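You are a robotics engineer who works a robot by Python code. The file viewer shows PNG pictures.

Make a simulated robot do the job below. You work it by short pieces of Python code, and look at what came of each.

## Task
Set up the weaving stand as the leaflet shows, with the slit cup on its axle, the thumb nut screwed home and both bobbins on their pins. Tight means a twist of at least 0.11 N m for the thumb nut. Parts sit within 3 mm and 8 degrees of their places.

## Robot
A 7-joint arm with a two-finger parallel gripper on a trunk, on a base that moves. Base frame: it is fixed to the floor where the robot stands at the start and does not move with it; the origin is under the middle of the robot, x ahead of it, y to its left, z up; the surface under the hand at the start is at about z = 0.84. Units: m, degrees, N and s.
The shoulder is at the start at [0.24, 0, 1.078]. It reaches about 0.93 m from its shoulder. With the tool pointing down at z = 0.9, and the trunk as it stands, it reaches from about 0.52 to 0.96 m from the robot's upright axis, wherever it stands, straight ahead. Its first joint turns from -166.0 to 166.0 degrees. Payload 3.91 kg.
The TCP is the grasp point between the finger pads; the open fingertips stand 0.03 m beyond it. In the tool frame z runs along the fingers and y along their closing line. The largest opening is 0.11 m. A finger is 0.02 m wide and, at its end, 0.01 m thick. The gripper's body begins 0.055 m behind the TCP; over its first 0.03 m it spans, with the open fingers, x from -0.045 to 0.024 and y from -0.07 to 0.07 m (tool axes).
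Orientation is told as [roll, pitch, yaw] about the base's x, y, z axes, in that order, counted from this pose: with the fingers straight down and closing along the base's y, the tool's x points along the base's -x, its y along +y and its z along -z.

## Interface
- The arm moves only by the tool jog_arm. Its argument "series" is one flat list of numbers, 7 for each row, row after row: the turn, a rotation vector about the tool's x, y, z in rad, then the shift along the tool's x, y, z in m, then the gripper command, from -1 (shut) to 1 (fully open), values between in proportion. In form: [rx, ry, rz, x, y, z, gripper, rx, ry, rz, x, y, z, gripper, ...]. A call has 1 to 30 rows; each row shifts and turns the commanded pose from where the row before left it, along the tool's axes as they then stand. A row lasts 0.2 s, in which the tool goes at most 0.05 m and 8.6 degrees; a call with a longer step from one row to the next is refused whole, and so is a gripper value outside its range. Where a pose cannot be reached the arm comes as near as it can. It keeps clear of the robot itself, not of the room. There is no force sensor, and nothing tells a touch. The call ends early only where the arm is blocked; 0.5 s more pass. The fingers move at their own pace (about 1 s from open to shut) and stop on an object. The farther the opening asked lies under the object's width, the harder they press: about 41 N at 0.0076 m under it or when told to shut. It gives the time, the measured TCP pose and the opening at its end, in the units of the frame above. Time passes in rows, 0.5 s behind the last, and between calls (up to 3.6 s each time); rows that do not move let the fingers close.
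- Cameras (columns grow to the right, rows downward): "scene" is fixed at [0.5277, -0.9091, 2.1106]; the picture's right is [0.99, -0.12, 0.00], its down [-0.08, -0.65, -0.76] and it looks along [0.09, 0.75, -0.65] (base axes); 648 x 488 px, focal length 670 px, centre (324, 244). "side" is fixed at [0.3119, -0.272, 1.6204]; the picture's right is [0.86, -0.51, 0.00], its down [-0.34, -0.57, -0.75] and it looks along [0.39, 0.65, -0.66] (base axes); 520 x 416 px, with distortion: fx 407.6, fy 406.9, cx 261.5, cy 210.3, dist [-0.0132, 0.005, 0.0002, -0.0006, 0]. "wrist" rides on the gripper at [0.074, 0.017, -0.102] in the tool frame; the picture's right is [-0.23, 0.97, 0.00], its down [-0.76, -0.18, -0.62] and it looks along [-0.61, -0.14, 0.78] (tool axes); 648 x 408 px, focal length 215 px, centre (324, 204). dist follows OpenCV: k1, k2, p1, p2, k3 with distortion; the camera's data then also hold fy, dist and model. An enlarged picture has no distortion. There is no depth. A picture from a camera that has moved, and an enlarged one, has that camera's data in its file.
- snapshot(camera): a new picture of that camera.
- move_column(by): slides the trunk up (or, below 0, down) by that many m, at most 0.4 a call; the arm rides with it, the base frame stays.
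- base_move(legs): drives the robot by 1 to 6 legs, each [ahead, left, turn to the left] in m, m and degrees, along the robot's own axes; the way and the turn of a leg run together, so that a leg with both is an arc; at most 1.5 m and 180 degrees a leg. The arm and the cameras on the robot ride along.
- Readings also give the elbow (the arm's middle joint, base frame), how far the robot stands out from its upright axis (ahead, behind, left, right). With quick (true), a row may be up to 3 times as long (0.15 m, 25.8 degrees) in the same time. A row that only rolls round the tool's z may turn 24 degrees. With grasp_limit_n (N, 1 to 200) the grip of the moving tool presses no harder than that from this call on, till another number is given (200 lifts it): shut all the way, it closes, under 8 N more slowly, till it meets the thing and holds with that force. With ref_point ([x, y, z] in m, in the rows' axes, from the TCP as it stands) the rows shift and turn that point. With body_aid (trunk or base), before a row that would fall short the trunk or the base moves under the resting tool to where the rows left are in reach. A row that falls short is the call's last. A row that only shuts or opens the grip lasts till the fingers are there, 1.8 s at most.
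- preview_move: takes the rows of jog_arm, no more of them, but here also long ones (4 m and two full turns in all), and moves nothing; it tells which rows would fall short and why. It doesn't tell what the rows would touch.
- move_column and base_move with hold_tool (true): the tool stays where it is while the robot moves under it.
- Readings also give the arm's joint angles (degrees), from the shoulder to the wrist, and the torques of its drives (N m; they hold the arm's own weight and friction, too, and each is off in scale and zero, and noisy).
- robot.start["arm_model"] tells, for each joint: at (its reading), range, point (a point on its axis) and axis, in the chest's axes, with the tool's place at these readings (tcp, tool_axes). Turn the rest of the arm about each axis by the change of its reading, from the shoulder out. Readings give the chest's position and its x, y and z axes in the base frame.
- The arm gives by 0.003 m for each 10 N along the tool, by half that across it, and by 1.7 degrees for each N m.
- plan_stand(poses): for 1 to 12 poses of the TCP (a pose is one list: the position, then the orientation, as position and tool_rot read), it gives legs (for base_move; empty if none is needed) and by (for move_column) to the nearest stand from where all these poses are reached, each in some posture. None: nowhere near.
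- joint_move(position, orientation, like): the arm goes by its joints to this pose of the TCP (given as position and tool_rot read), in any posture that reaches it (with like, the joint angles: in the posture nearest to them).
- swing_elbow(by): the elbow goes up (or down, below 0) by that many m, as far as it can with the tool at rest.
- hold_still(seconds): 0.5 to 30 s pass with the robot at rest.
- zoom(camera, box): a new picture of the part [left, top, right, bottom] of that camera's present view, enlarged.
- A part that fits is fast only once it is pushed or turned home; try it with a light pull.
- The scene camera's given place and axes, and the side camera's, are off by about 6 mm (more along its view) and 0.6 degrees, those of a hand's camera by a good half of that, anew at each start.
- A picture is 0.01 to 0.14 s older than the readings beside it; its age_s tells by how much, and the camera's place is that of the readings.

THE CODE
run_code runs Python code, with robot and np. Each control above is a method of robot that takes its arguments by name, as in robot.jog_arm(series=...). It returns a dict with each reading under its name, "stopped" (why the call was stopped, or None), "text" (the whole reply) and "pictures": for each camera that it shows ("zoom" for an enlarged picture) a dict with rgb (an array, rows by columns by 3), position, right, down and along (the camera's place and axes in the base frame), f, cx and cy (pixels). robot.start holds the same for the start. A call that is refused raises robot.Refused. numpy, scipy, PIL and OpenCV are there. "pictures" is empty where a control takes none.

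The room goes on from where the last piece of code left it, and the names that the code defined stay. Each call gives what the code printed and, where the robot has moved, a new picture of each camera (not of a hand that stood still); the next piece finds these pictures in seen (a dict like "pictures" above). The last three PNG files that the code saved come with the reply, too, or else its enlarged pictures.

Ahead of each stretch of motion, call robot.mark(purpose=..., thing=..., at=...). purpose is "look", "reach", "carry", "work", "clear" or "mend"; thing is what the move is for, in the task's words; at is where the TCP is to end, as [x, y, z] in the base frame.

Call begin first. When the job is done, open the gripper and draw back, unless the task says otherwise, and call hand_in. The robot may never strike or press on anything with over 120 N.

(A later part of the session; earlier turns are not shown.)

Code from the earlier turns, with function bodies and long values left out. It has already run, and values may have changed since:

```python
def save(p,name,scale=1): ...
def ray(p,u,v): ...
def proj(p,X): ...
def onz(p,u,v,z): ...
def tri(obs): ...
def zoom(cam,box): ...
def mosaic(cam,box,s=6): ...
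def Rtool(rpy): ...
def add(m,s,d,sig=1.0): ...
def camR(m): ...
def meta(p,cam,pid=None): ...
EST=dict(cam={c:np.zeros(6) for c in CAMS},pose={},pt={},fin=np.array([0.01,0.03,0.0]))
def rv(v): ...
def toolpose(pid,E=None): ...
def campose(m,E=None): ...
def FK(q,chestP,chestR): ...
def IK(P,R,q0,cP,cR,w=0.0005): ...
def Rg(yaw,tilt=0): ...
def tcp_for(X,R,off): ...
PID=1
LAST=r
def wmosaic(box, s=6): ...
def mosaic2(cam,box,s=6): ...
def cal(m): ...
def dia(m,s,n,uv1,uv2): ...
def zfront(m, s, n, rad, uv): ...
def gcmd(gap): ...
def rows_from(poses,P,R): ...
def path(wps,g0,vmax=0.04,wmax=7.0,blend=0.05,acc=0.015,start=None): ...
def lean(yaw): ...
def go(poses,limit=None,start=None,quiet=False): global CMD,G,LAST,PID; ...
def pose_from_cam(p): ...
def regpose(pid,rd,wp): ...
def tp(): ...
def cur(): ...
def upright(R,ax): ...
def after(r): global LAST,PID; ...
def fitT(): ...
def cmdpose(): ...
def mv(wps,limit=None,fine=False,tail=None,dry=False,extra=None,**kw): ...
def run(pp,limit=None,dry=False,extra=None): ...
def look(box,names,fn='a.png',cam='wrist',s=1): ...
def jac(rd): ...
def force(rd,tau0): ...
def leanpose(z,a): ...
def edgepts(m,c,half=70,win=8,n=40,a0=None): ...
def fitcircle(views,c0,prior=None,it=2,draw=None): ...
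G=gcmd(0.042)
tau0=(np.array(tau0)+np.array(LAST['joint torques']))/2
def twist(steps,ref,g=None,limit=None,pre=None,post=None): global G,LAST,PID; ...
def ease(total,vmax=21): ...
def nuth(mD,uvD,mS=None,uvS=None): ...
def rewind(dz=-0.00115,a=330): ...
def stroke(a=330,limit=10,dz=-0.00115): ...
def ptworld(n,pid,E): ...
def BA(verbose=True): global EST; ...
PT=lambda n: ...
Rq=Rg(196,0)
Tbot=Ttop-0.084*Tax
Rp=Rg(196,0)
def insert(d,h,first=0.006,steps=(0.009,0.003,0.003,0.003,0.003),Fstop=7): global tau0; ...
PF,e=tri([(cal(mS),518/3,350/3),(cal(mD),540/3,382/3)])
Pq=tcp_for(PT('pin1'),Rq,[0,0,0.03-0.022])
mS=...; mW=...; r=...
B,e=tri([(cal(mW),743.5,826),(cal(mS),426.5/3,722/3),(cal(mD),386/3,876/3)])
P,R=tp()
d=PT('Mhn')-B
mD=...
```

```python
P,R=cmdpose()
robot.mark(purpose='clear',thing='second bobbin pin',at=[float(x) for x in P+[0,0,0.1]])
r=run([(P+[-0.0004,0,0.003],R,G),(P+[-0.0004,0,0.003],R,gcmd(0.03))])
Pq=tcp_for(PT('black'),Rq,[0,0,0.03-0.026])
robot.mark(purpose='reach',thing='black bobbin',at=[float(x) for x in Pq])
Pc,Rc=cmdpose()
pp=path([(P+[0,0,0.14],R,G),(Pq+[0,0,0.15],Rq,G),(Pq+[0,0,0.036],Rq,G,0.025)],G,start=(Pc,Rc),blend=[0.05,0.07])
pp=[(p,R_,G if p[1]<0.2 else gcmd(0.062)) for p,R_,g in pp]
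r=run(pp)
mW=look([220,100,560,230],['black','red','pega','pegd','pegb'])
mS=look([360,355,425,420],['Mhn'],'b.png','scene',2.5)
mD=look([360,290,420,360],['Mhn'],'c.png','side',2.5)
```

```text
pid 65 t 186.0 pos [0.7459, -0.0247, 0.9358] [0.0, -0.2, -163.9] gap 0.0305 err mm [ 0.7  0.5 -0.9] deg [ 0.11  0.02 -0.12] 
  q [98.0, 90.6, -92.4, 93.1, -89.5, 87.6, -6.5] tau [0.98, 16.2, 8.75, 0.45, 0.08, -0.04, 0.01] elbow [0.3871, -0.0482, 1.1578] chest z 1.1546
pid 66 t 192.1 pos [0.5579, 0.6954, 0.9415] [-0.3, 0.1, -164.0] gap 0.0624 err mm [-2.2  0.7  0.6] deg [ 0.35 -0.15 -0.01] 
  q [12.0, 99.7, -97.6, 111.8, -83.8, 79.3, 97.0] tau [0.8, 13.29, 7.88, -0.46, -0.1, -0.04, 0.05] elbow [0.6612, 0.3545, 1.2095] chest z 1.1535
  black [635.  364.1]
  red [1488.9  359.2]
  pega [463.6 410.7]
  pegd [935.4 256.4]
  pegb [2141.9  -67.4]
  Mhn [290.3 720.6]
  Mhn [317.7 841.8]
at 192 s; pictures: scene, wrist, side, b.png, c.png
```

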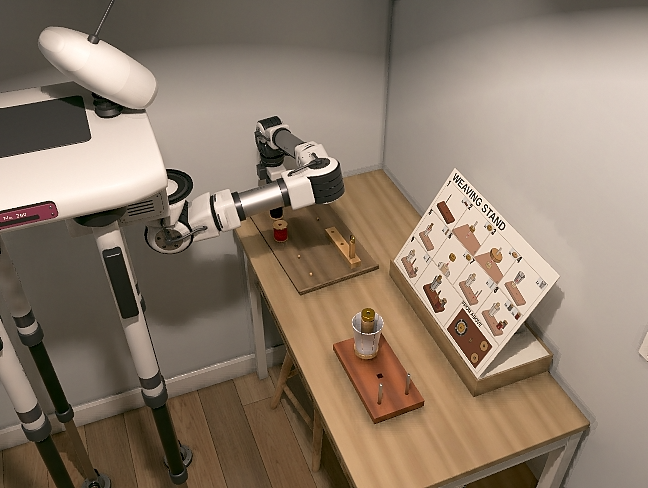

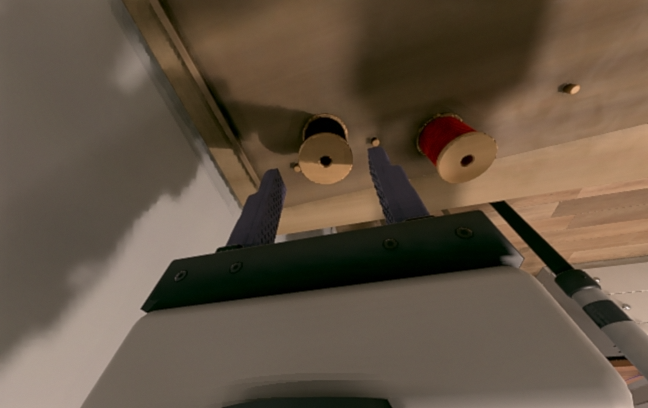

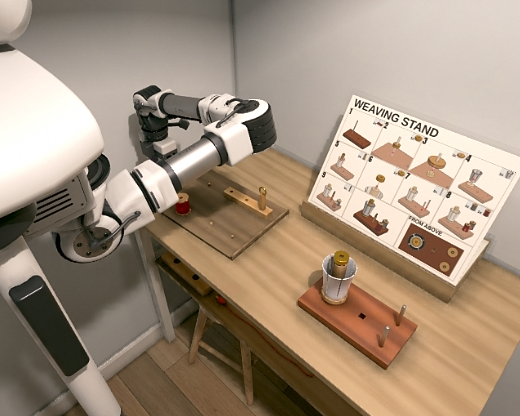

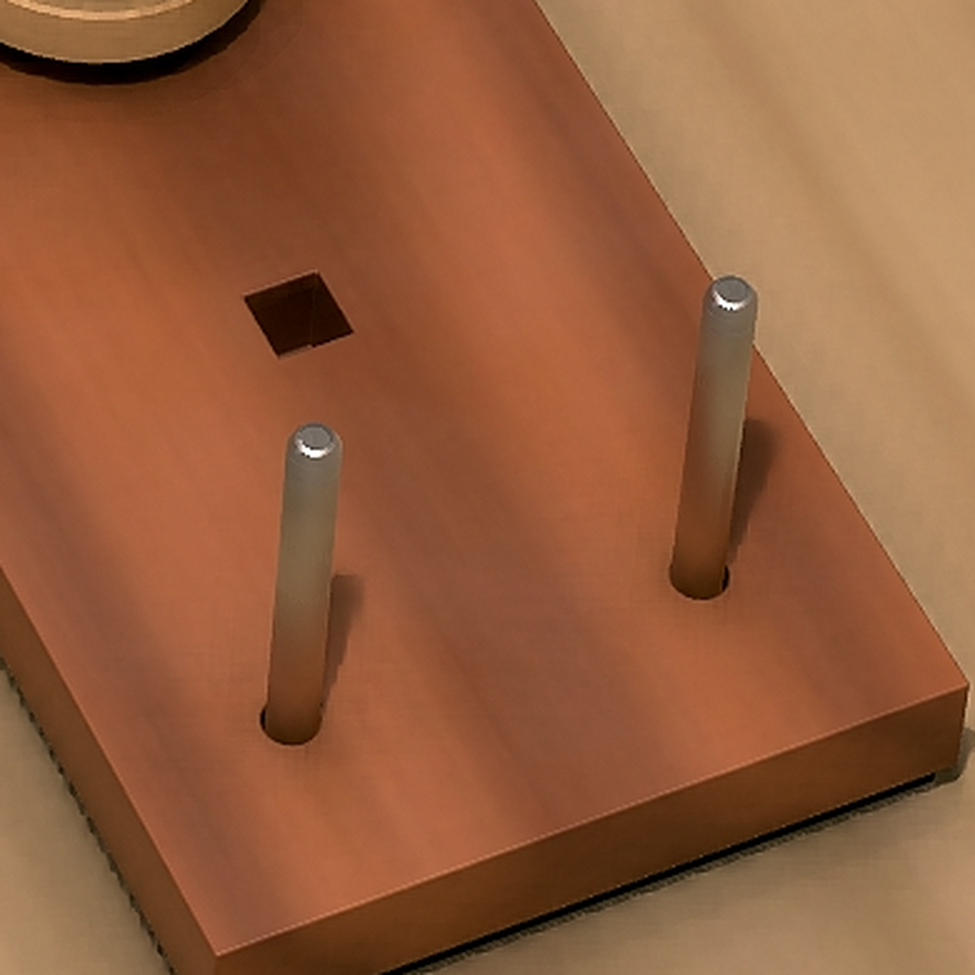

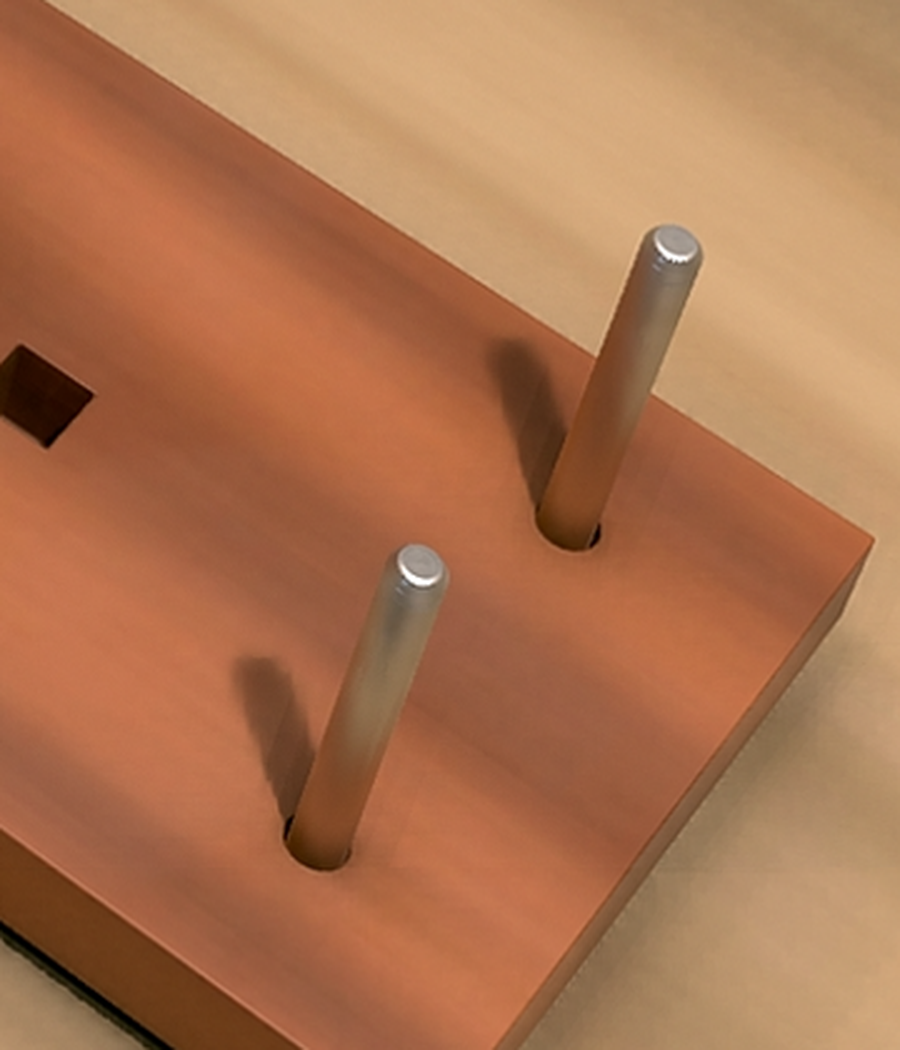

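```python
print(tp(), cmdpose(), G, PID)
mW=look([270,110,390,220],['black'],'a.png','wrist',1.2)
```

```text
(array([0.55725425, 0.69351219, 0.94074882]), array([[ 0.96131055,  0.27545458,  0.00260644],
       [ 0.27543521, -0.96130044,  0.00607456],
       [ 0.00417883, -0.00512163, -0.99997815]])) (array([0.55936777, 0.69279532, 0.94021006]), array([[ 9.61223340e-01,  2.75771085e-01,  1.26967182e-05],
       [ 2.75771083e-01, -9.61223335e-01,  9.62699059e-05],
       [ 3.87528382e-05, -8.90354927e-05, -9.99999995e-01]])) 0.1272727272727272 66
  black [401.9 364.9]
at 192 s; pictures: a.png
```

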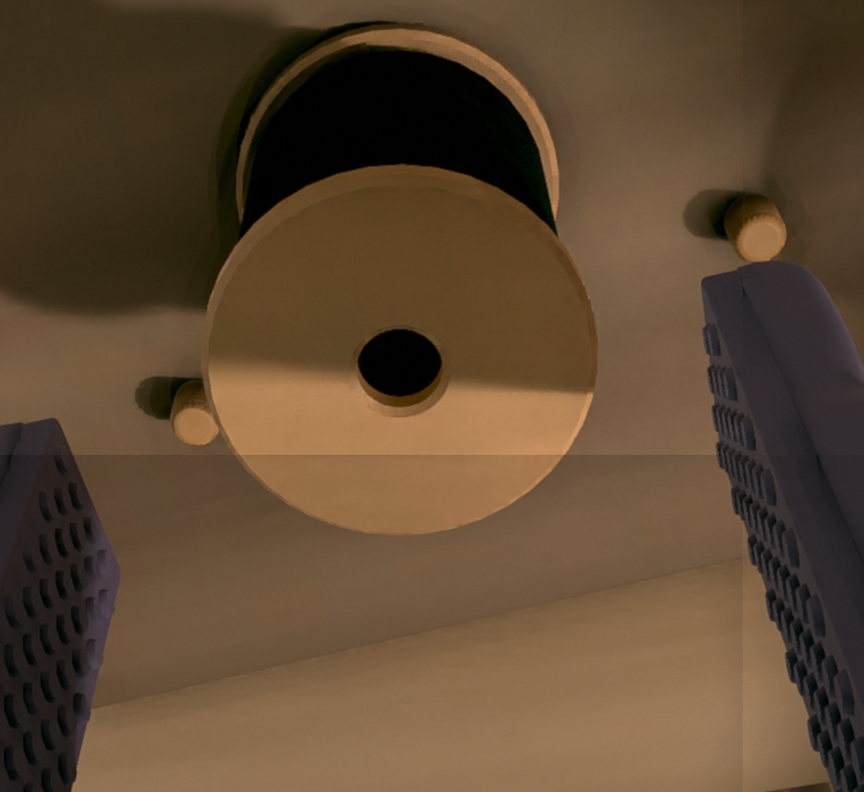

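```python
add(mW,1.2,{'black':(402,368)},1.5)
BA(['black'])
print(PT('black'), toolpose(PID)[0])
Pq=tcp_for(PT('black'),Rq,[0,0,0.004]); print(Pq)
robot.mark(purpose='reach',thing='black bobbin',at=Pq.tolist())
r=mv([(Pq,Rq,G)],fine=True,limit=15,tail=[gcmd(0.036)])
print(r['text'][:600])
mW=look([250,130,410,280],['black'],'a.png','wrist',1)
```

```text
rms 0.49 pose 66 [ 0.23  0.02 -0.12]
black [0.5594 0.6928 0.9002]
[0.55943117 0.69279952 0.90017664] [0.55747932 0.69352758 0.94063312]
[0.55943117 0.69279952 0.90417664]
pid 67 t 195.4 pos [0.5609, 0.6929, 0.9058] [0.3, 0.1, -164.1] gap 0.0404 err mm [-0.6 -0.2  1.8] deg [ 0.11 -0.25 -0.07] 
  q [11.2, 97.3, -101.4, 111.0, -87.1, 77.1, 97.1] tau [0.1, 13.68, 8.18, 0.05, 0.04, 0.11, -0.16] elbow [0.6658, 0.36, 1.192] chest z 1.1535
clock: 195.4
position: [0.5609, 0.6929, 0.9058]
tool_rot: [0.3, 0.1, -164.1]
finger_gap: 0.0404
joint angles: [11.2, 97.3, -101.4, 111.0, -87.1, 77.1, 97.1]
joint torques: [0.1, 13.68, 8.18, 0.05, 0.04, 0.11, -0.16]
elbow: [0.6658, 0.36, 1.192]
joints allow a turn about the tool's z of: [70.0, -260.0]
trunk travel left (down, up): [-0.668, 0.015]
robot x, y, heading: [0.0784, 0.2437, 14.2]
stands out: [0.68, 0.34, 0.372, 0.34]
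chest position: [0.2143, 0.2781, 1.1535]
chest axes: [[0.9685, 0.2488, 0.0], [-0.2488, 0.9685, 0.0], [0.0, 0.0, 1.0]]
  black [438.9 367.2]
at 195 s; pictures: scene, wrist, side, a.png
```

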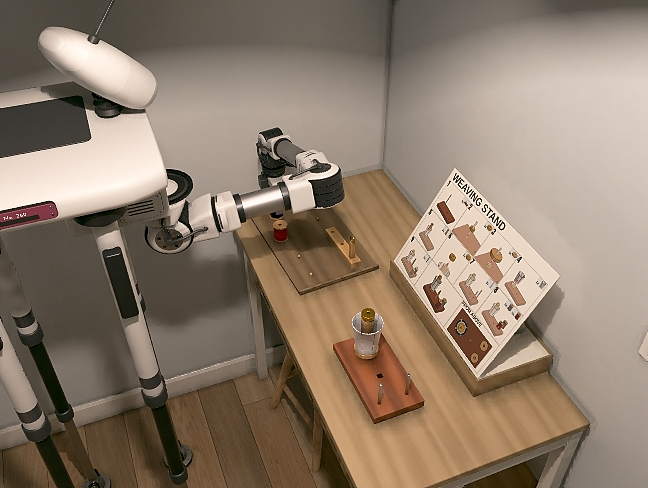

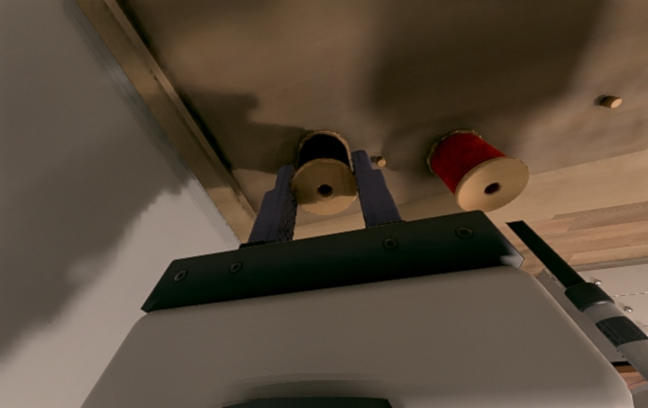

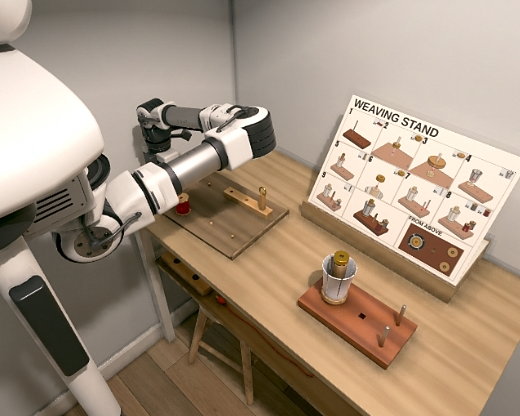

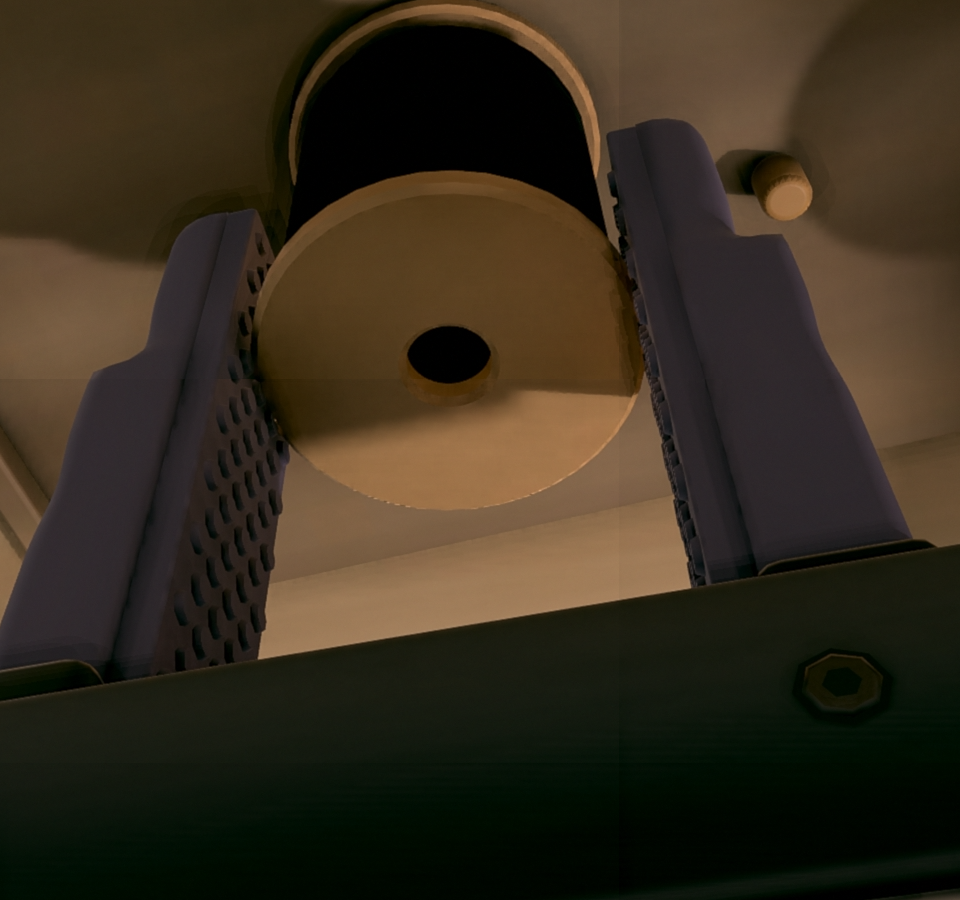

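```python
Pa,Ra=toolpose(PID)
Bt=onz(cal(mW),449,365.5,0.9002); print('top',Bt, 'in tool',Ra.T@(Bt-Pa))
Tb_top=Ra.T@(Bt-Pa); Tb_ax=Ra.T@np.array([0,0,-1.])
print(Tb_ax)
mS=look([365,362,425,415],['Mhf','Mhn'],'a.png','scene',2.5)
mD=look([368,292,420,355],['Mhf','Mhn'],'b.png','side',2.5)
print(PF, PT('Mhf'), PT('Mhn'))
```

```text
top [0.55971274 0.69173583 0.9002    ] in tool [-0.00103033 -0.00021627  0.00536329]
[-4.90799276e-04 -4.30856249e-03  9.99990598e-01]
  Mhf [624.  470.2]
  Mhn [215.3 615.6]
  Mhf [449.1 494.1]
  Mhn [197.7 811.8]
[ 0.81020873 -0.0064679   0.93168868] [ 0.81045031 -0.00712398  0.86511051] [ 0.74503937 -0.02578789  0.86512624]
at 195 s; pictures: a.png, b.png
```

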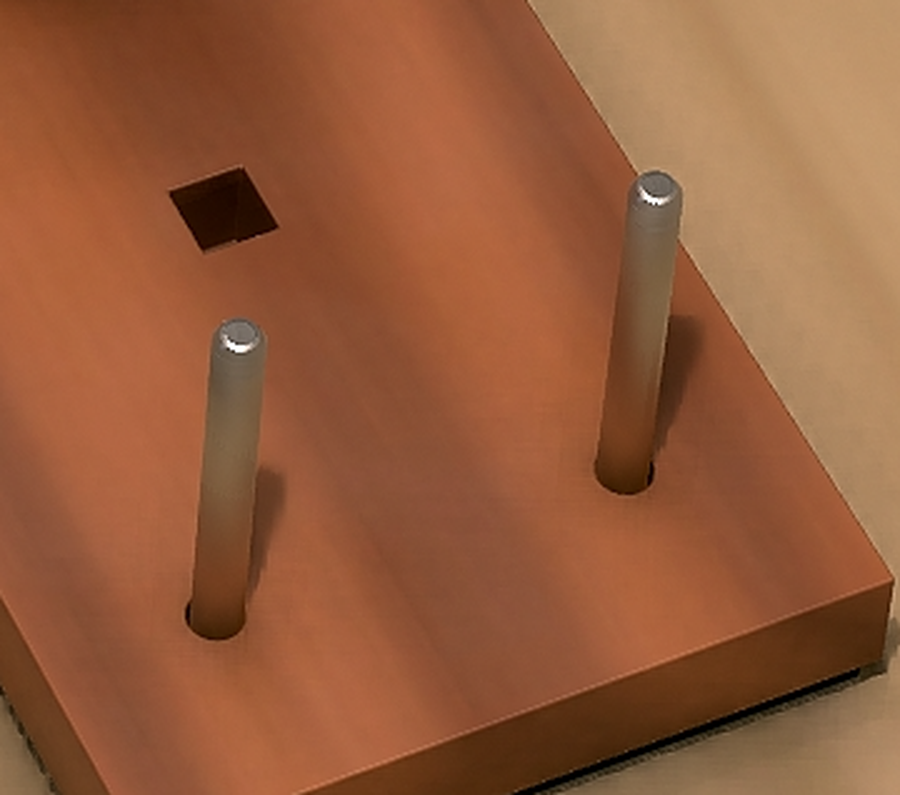

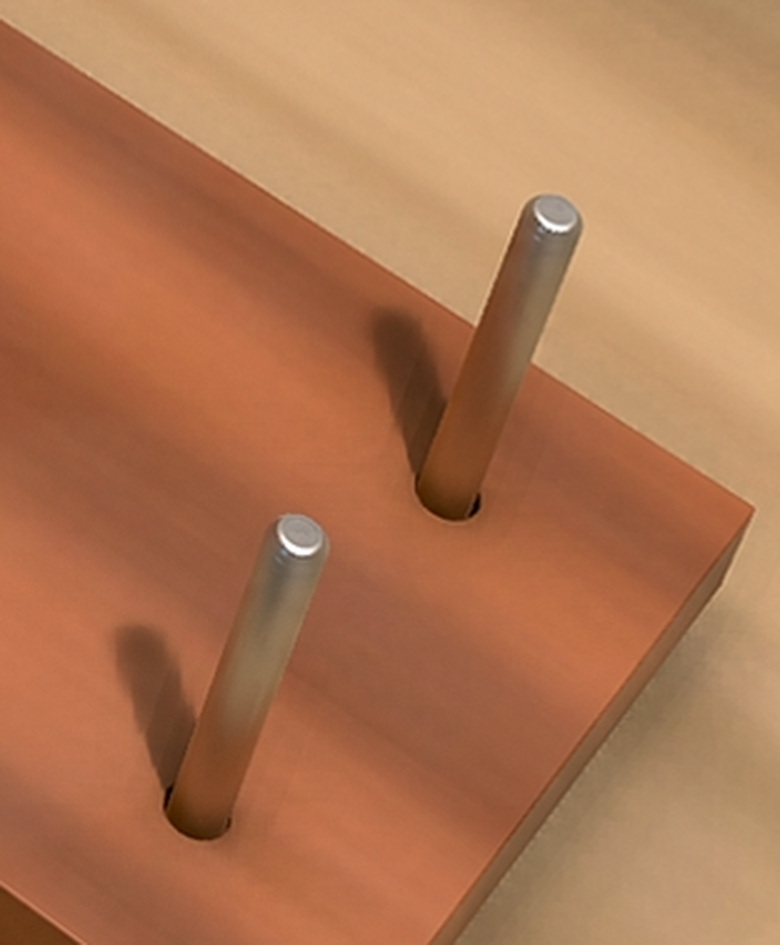

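```python
add(mS,2.5,{'topF':(656,186),'topN':(239,333)},1.0)
add(mD,2.5,{'topF':(554,214),'topN':(299,534)},1.0)
BA(['topF','topN'])
print((PT('topF')-PT('Mhf'))*1000,(PT('topN')-PT('Mhn'))*1000)
mL=look([345,180,480,285],[],'a.png','side',1.6)
mL2=look([410,260,520,375],[],'b.png','scene',1.6)
```

```text
Traceback (most recent call last):
  File "code86", line 3, in <module>
    BA(['topF','topN'])
    ~~^^^^^^^^^^^^^^^^^
  File "code74", line 12, in BA
    x0=np.concatenate([EST['cam'][c] for c in CAMS]+[EST['fin']]+[[EST['fs'][c] for c in CAMS]]+[EST['pose'].get(p,np.zeros(6)) for p in pids]+[EST['pt'][n] for n in names])
                                                                                                                                                ~~~~~~~~~^^^
KeyError: 'topF'
at 195 s; pictures: none, as the robot has not moved
```

```python
EST['pt']['topF']=PT('Mhf')+[0,0,.0665]; EST['pt']['topN']=PT('Mhn')+[0,0,.0665]
BA(['topF','topN'])
print((PT('topF')-PT('Mhf'))*1000,(PT('topN')-PT('Mhn'))*1000)
mL=look([345,180,480,285],[],'a.png','side',1.6)
mL2=look([410,260,520,375],[],'b.png','scene',1.6)
```

```text
rms 0.49 pose 66 [ 0.22  0.02 -0.12]
topF [ 0.8102 -0.0066  0.9317]
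topN [ 0.7453 -0.0256  0.9321]
[-0.26102708  0.55671603 66.60129171] [ 0.23590804  0.21294321 66.94415504]
at 195 s; pictures: a.png, b.png
```

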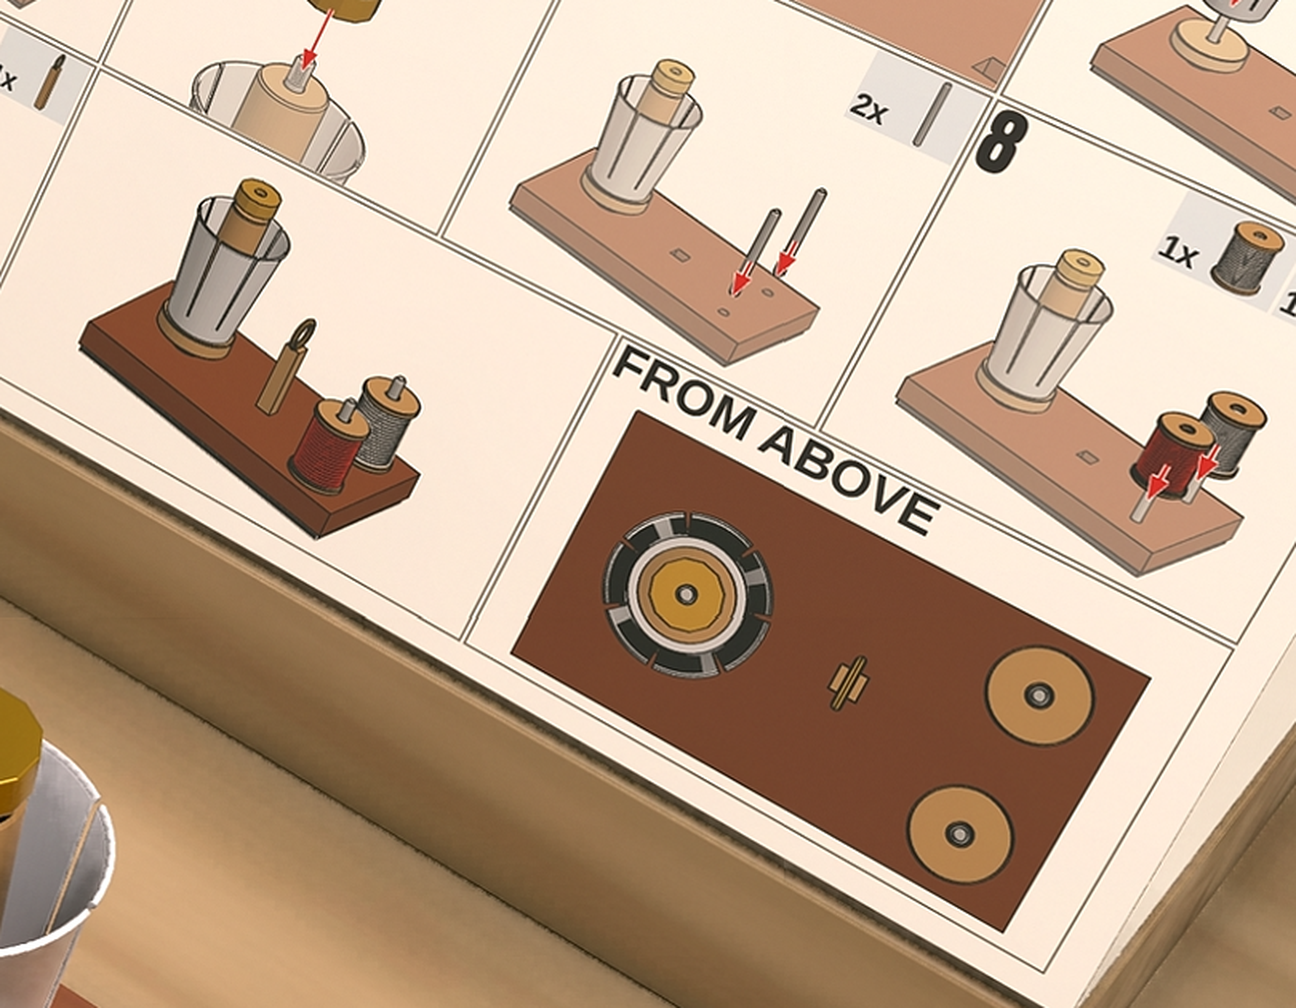

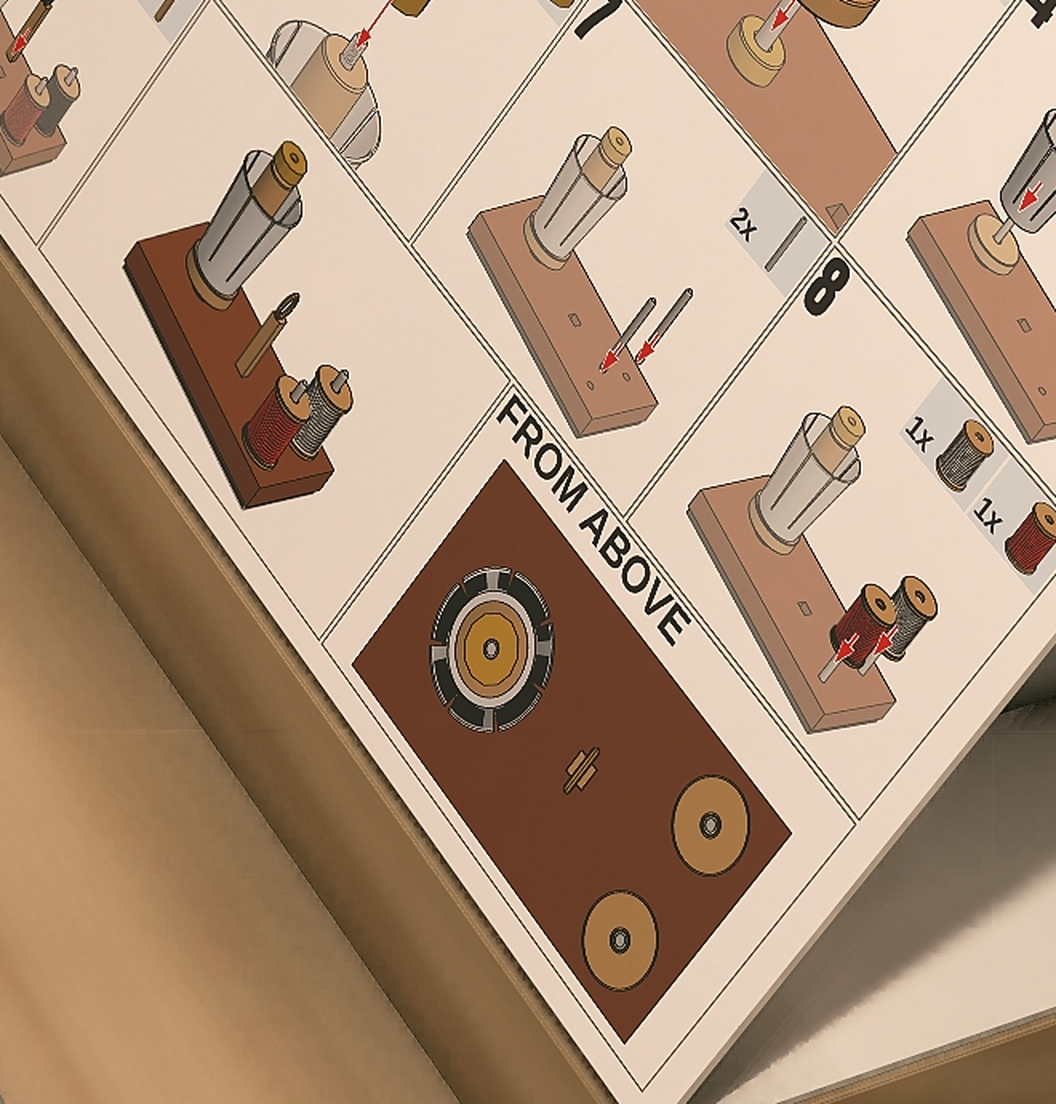

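```python
Tb_bot=Tb_top+Tb_ax*(0.9002-0.8485); print(Tb_bot)
Pa,Ra=tp(); Pc,Rc=cmdpose()
Rh=Rc
Ph=tcp_for(PT('topF')+[0,0,0.010],Ra,Tb_bot); print(Ph)
robot.mark(purpose='carry',thing='black bobbin',at=(Ph-[0,0,0.0765]).tolist())
wps=[(Pc+[0,0,0.11],Rh,G,0.03),([0.70,0.30,1.10],Rh,G),([Ph[0],Ph[1],1.105],Rh,G),(Ph,Rh,G,0.025)]
pp=path(wps,G,start=cmdpose(),blend=[0.06,0.08,0.06]); print(len(pp))
for p in pp: print(p[0].round(3), round(np.linalg.norm(p[0][:2]-[0.7386,0.1205]),3))
```

```text
[-0.00105571 -0.00043902  0.0570628 ]
[ 0.81122949 -0.0064709   0.99878267]
28
[0.561 0.692 0.912] 0.598
[0.561 0.692 0.935] 0.598
[0.561 0.692 0.964] 0.598
[0.564 0.685 0.992] 0.591
[0.571 0.665 1.015] 0.569
[0.583 0.63  1.028] 0.532
[0.596 0.594 1.035] 0.494
[0.609 0.557 1.043] 0.456
[0.622 0.521 1.051] 0.417
[0.635 0.485 1.059] 0.379
[0.647 0.449 1.067] 0.341
[0.66  0.412 1.075] 0.302
[0.673 0.376 1.083] 0.264
[0.686 0.34  1.09 ] 0.226
[0.699 0.303 1.096] 0.187
[0.712 0.266 1.099] 0.148
[0.726 0.229 1.101] 0.11
[0.739 0.193 1.102] 0.072
[0.752 0.156 1.102] 0.038
[0.766 0.119 1.103] 0.027
[0.779 0.082 1.104] 0.056
[0.793 0.045 1.104] 0.093
[0.804 0.013 1.096] 0.126
[ 0.81  -0.002  1.077] 0.142
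[ 0.811 -0.006  1.053] 0.146
[ 0.811 -0.006  1.029] 0.146
[ 0.811 -0.006  1.007] 0.146
[ 0.811 -0.006  0.999] 0.146
at 195 s; pictures: none, as the robot has not moved
```

```python
r=run(pp)
mS=look([385,335,435,400],['topF'],'a.png','scene',2.5)
mD=look([385,255,440,330],['topF'],'b.png','side',2.2)
mW=look([250,110,410,240],['topF','Mhf','topN','Mhn','McFR'],'c.png','wrist',1)
```

```text
pid 68 t 201.4 pos [0.8116, -0.0074, 0.9988] [0.1, -0.2, -164.0] gap 0.0404 err mm [ 0.1 -1.7  0.1] deg [ 0.3  -0.09 -0.11] 
  q [86.9, 94.3, -87.5, 81.2, -86.4, 93.3, -7.1] tau [0.14, 17.67, 8.33, -0.22, -0.07, -0.01, -0.14] elbow [0.4539, -0.0255, 1.182] chest z 1.1541
  topF [355.7 591.7]
  topF [263.2 676.1]
  topF [433.4 237.4]
  Mhf [436.6  81.5]
  topN [525.2 590.2]
  Mhn [509.  392.5]
  McFR [ 589.  -127.5]
at 201 s; pictures: scene, wrist, side, a.png, b.png, c.png
```

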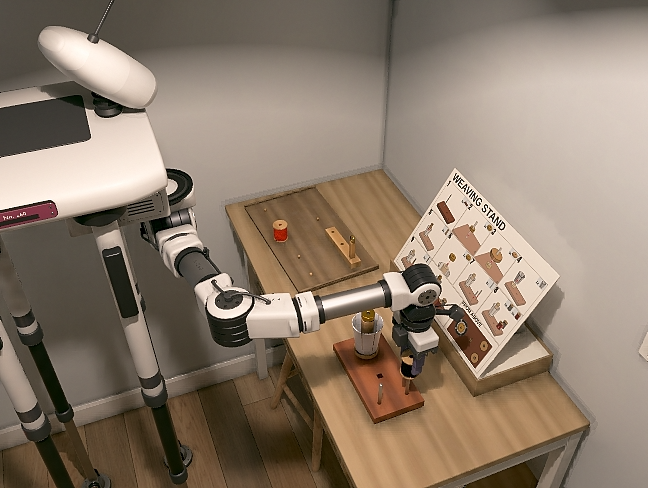

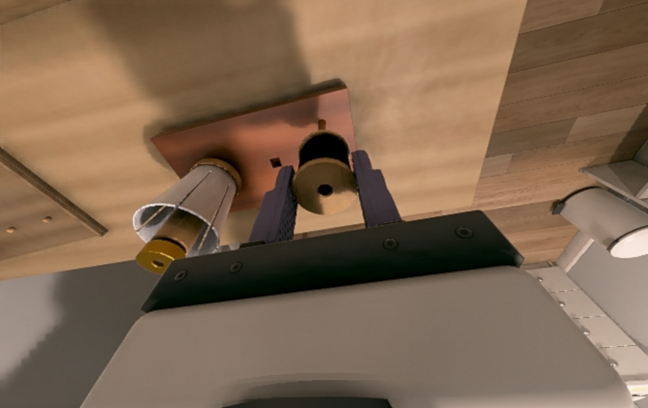

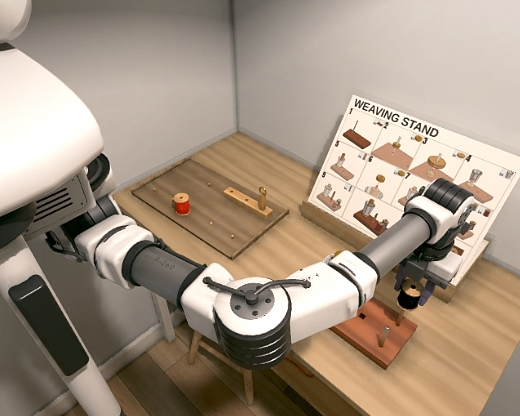

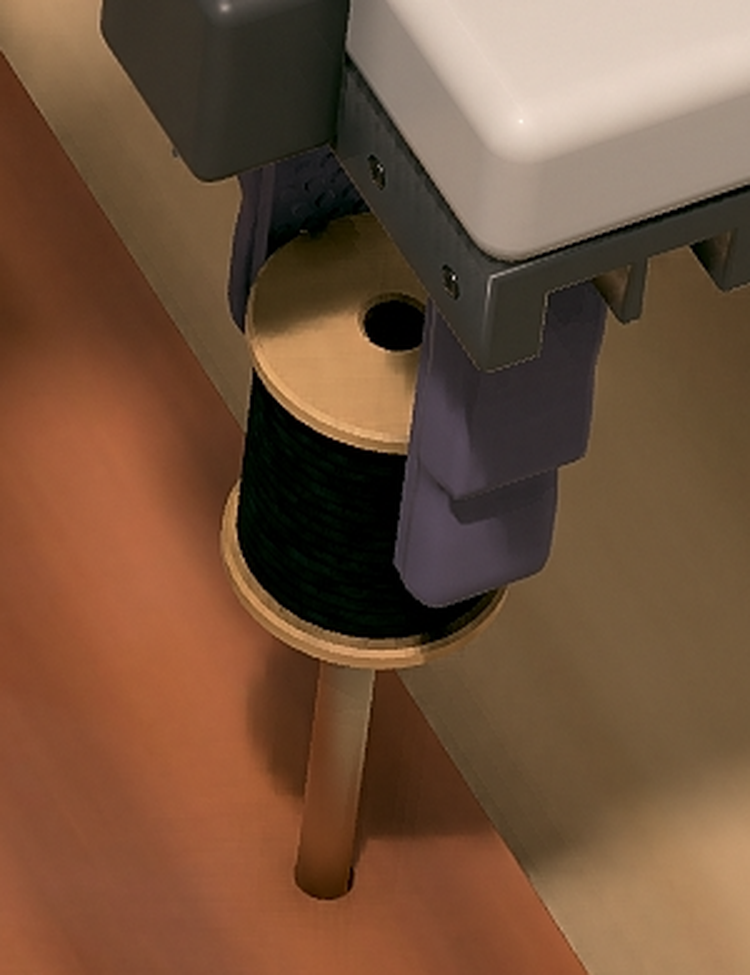

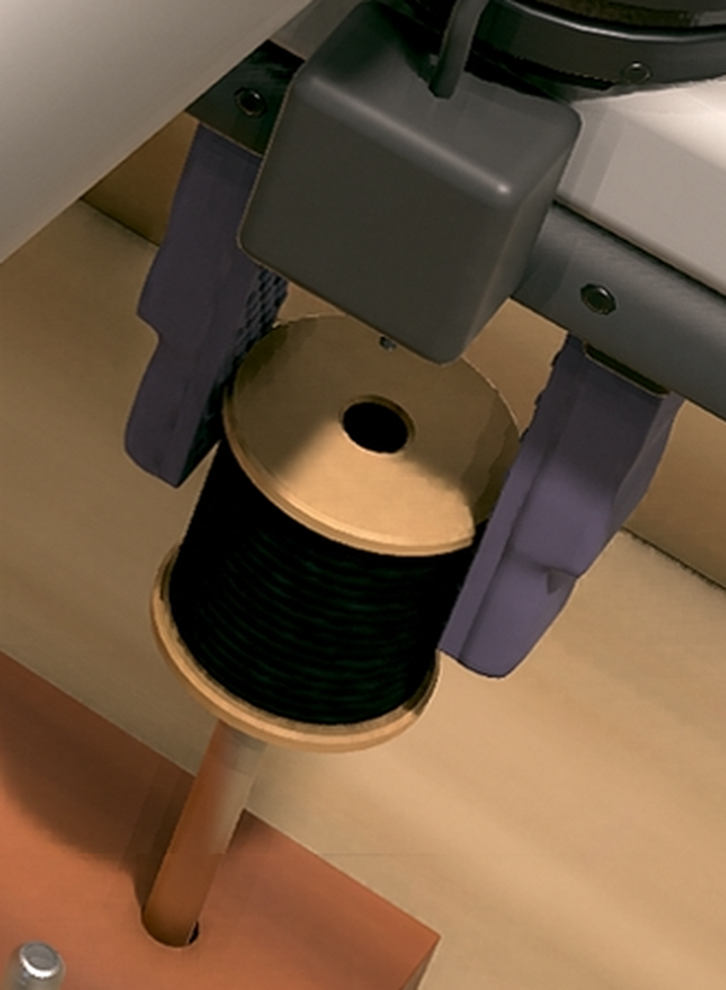

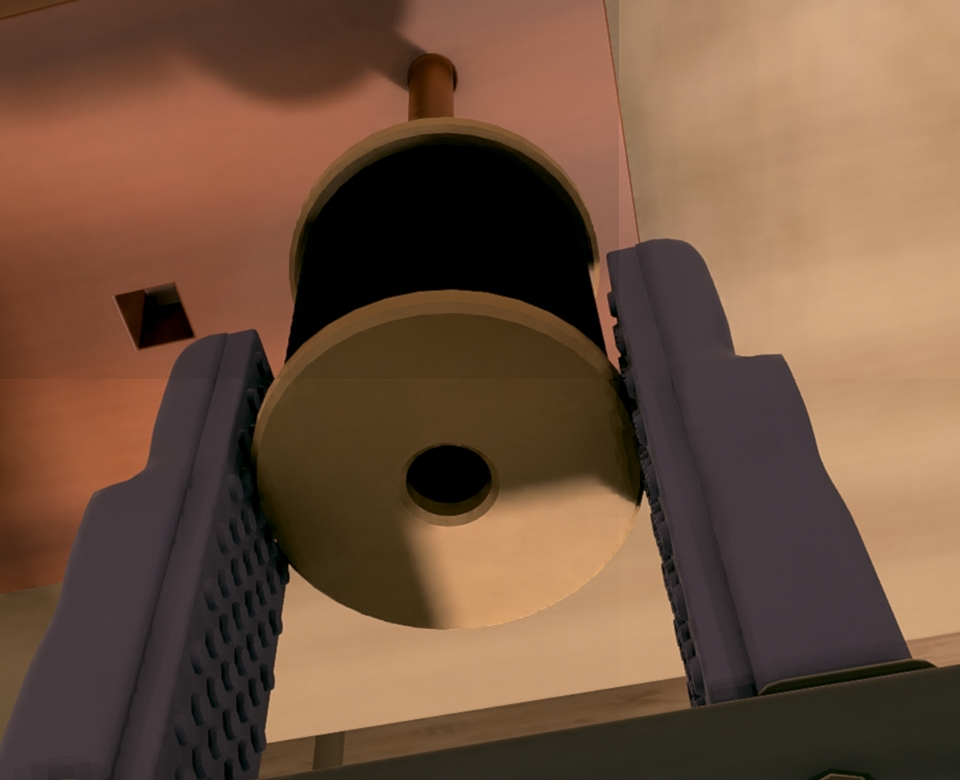

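```python
for n in ['Msq1','Msq2','Msq3','Msq4']: print(n,proj(cal(mW),PT(n)).round(1))
obs=[(114,296),(175,282),(195,338),(139,350)]
d={}
for n in ['Msq1','Msq2','Msq3','Msq4']:
    q=proj(cal(mW),PT(n)); d[n]=min(obs,key=lambda o:np.linalg.norm(q-o))
print(d)
d['Mhf']=(432.5,77.5); d['bt68']=(449.5,484)
Pa,Ra=tp(); EST['pt']['bt68']=Pa+Ra@Tb_top
add(mW,1,d,1.5); add(mS,2.5,{'bt68':(395,322)},1.0); add(mD,2.2,{'bt68':(378,426)},1.0)
BA(['bt68','topF'])
Pa,Ra=tp(); print('pred top',Pa+Ra@Tb_top,'pred bot',Pa+Ra@Tb_bot)
c=fitcircle([(mS,60,4),(mD,60,4),(mW,55,6)],list(Pa+Ra@Tb_bot+[0,0,0.001])+[0.021],prior=lambda c:[(c[3]-0.021)/0.0003],draw='a.png')
print('bottom - pin top',(c[:3]-PT('topF'))*1000,'top - pin top',(PT('bt68')-PT('topF'))*1000)
```

```text
Msq1 [141.3 351.5]
Msq2 [118.7 297.3]
Msq3 [177.4 284.1]
Msq4 [199.6 339. ]
{'Msq1': (139, 350), 'Msq2': (114, 296), 'Msq3': (175, 282), 'Msq4': (195, 338)}
rms 0.49 pose 68 [-0.5  -0.43 -0.04]
bt68 [ 0.8108 -0.0087  0.9947]
topF [ 0.8103 -0.0065  0.9316]
pred top [ 0.80981176 -0.0086875   0.99345566] pred bot [ 0.80969834 -0.008579    0.9417559 ]
circle [ 0.8109 -0.0084  0.9424  0.0201] med res 0.68 [40, 40, 40]
bottom - pin top [ 0.57685435 -1.93036555 10.74667082] top - pin top [ 0.53567765 -2.14928952 63.05773206]
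at 201 s; pictures: a.png
```

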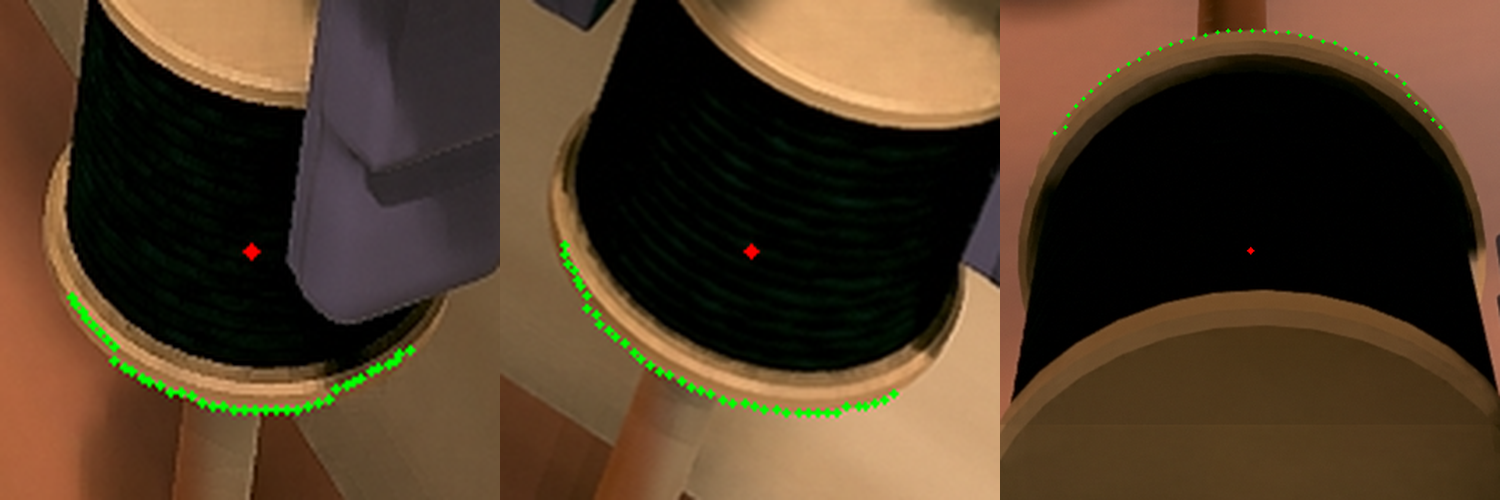

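```python
dep,F=insert(np.array([-0.00055,0.0020]),0.0105,first=0.008,steps=())
if F[2]<4:
    Pc,Rc=cmdpose()
    r=mv([(Pc+[0,0,-0.050],Rc,G,0.010),(Pc+[0,0,-0.058],Rc,G,0.004)],blend=0.002,acc=0.004)
    print(force(LAST,tau0))
mS=look([380,350,435,410],['topF','Mhf'],'a.png','scene',2.5)
mD=look([375,275,435,340],['topF','Mhf'],'b.png','side',2.2)
mW=look([250,110,410,240],['topF','Mhf'],'c.png','wrist',1)
```

```text
pid 69 t 203.0 pos [0.8084, -0.0032, 0.9884] [0.6, 0.2, -163.9] gap 0.0404 err mm [-1.9 -0.2  9.2] deg [-0.07 -0.48 -0.12] 
  q [87.4, 93.5, -88.1, 82.9, -87.2, 92.1, -6.1] tau [0.61, 10.48, 2.31, 0.77, 0.2, 0.06, -0.03] elbow [0.4478, -0.0288, 1.1767] chest z 1.1535
depth 0.008 [ 0.6 -0.7 15.7] [ 0.63 -0.11  0.15  0.42  0.06 -0.05  0.11]
  topF [430.7 366.8]
  Mhf [399.1 650.1]
  topF [395.2 412. ]
  Mhf [302.8 659.1]
  topF [456.2 251.6]
  Mhf [451.8  89.2]
at 203 s; pictures: scene, wrist, side, a.png, b.png, c.png
```

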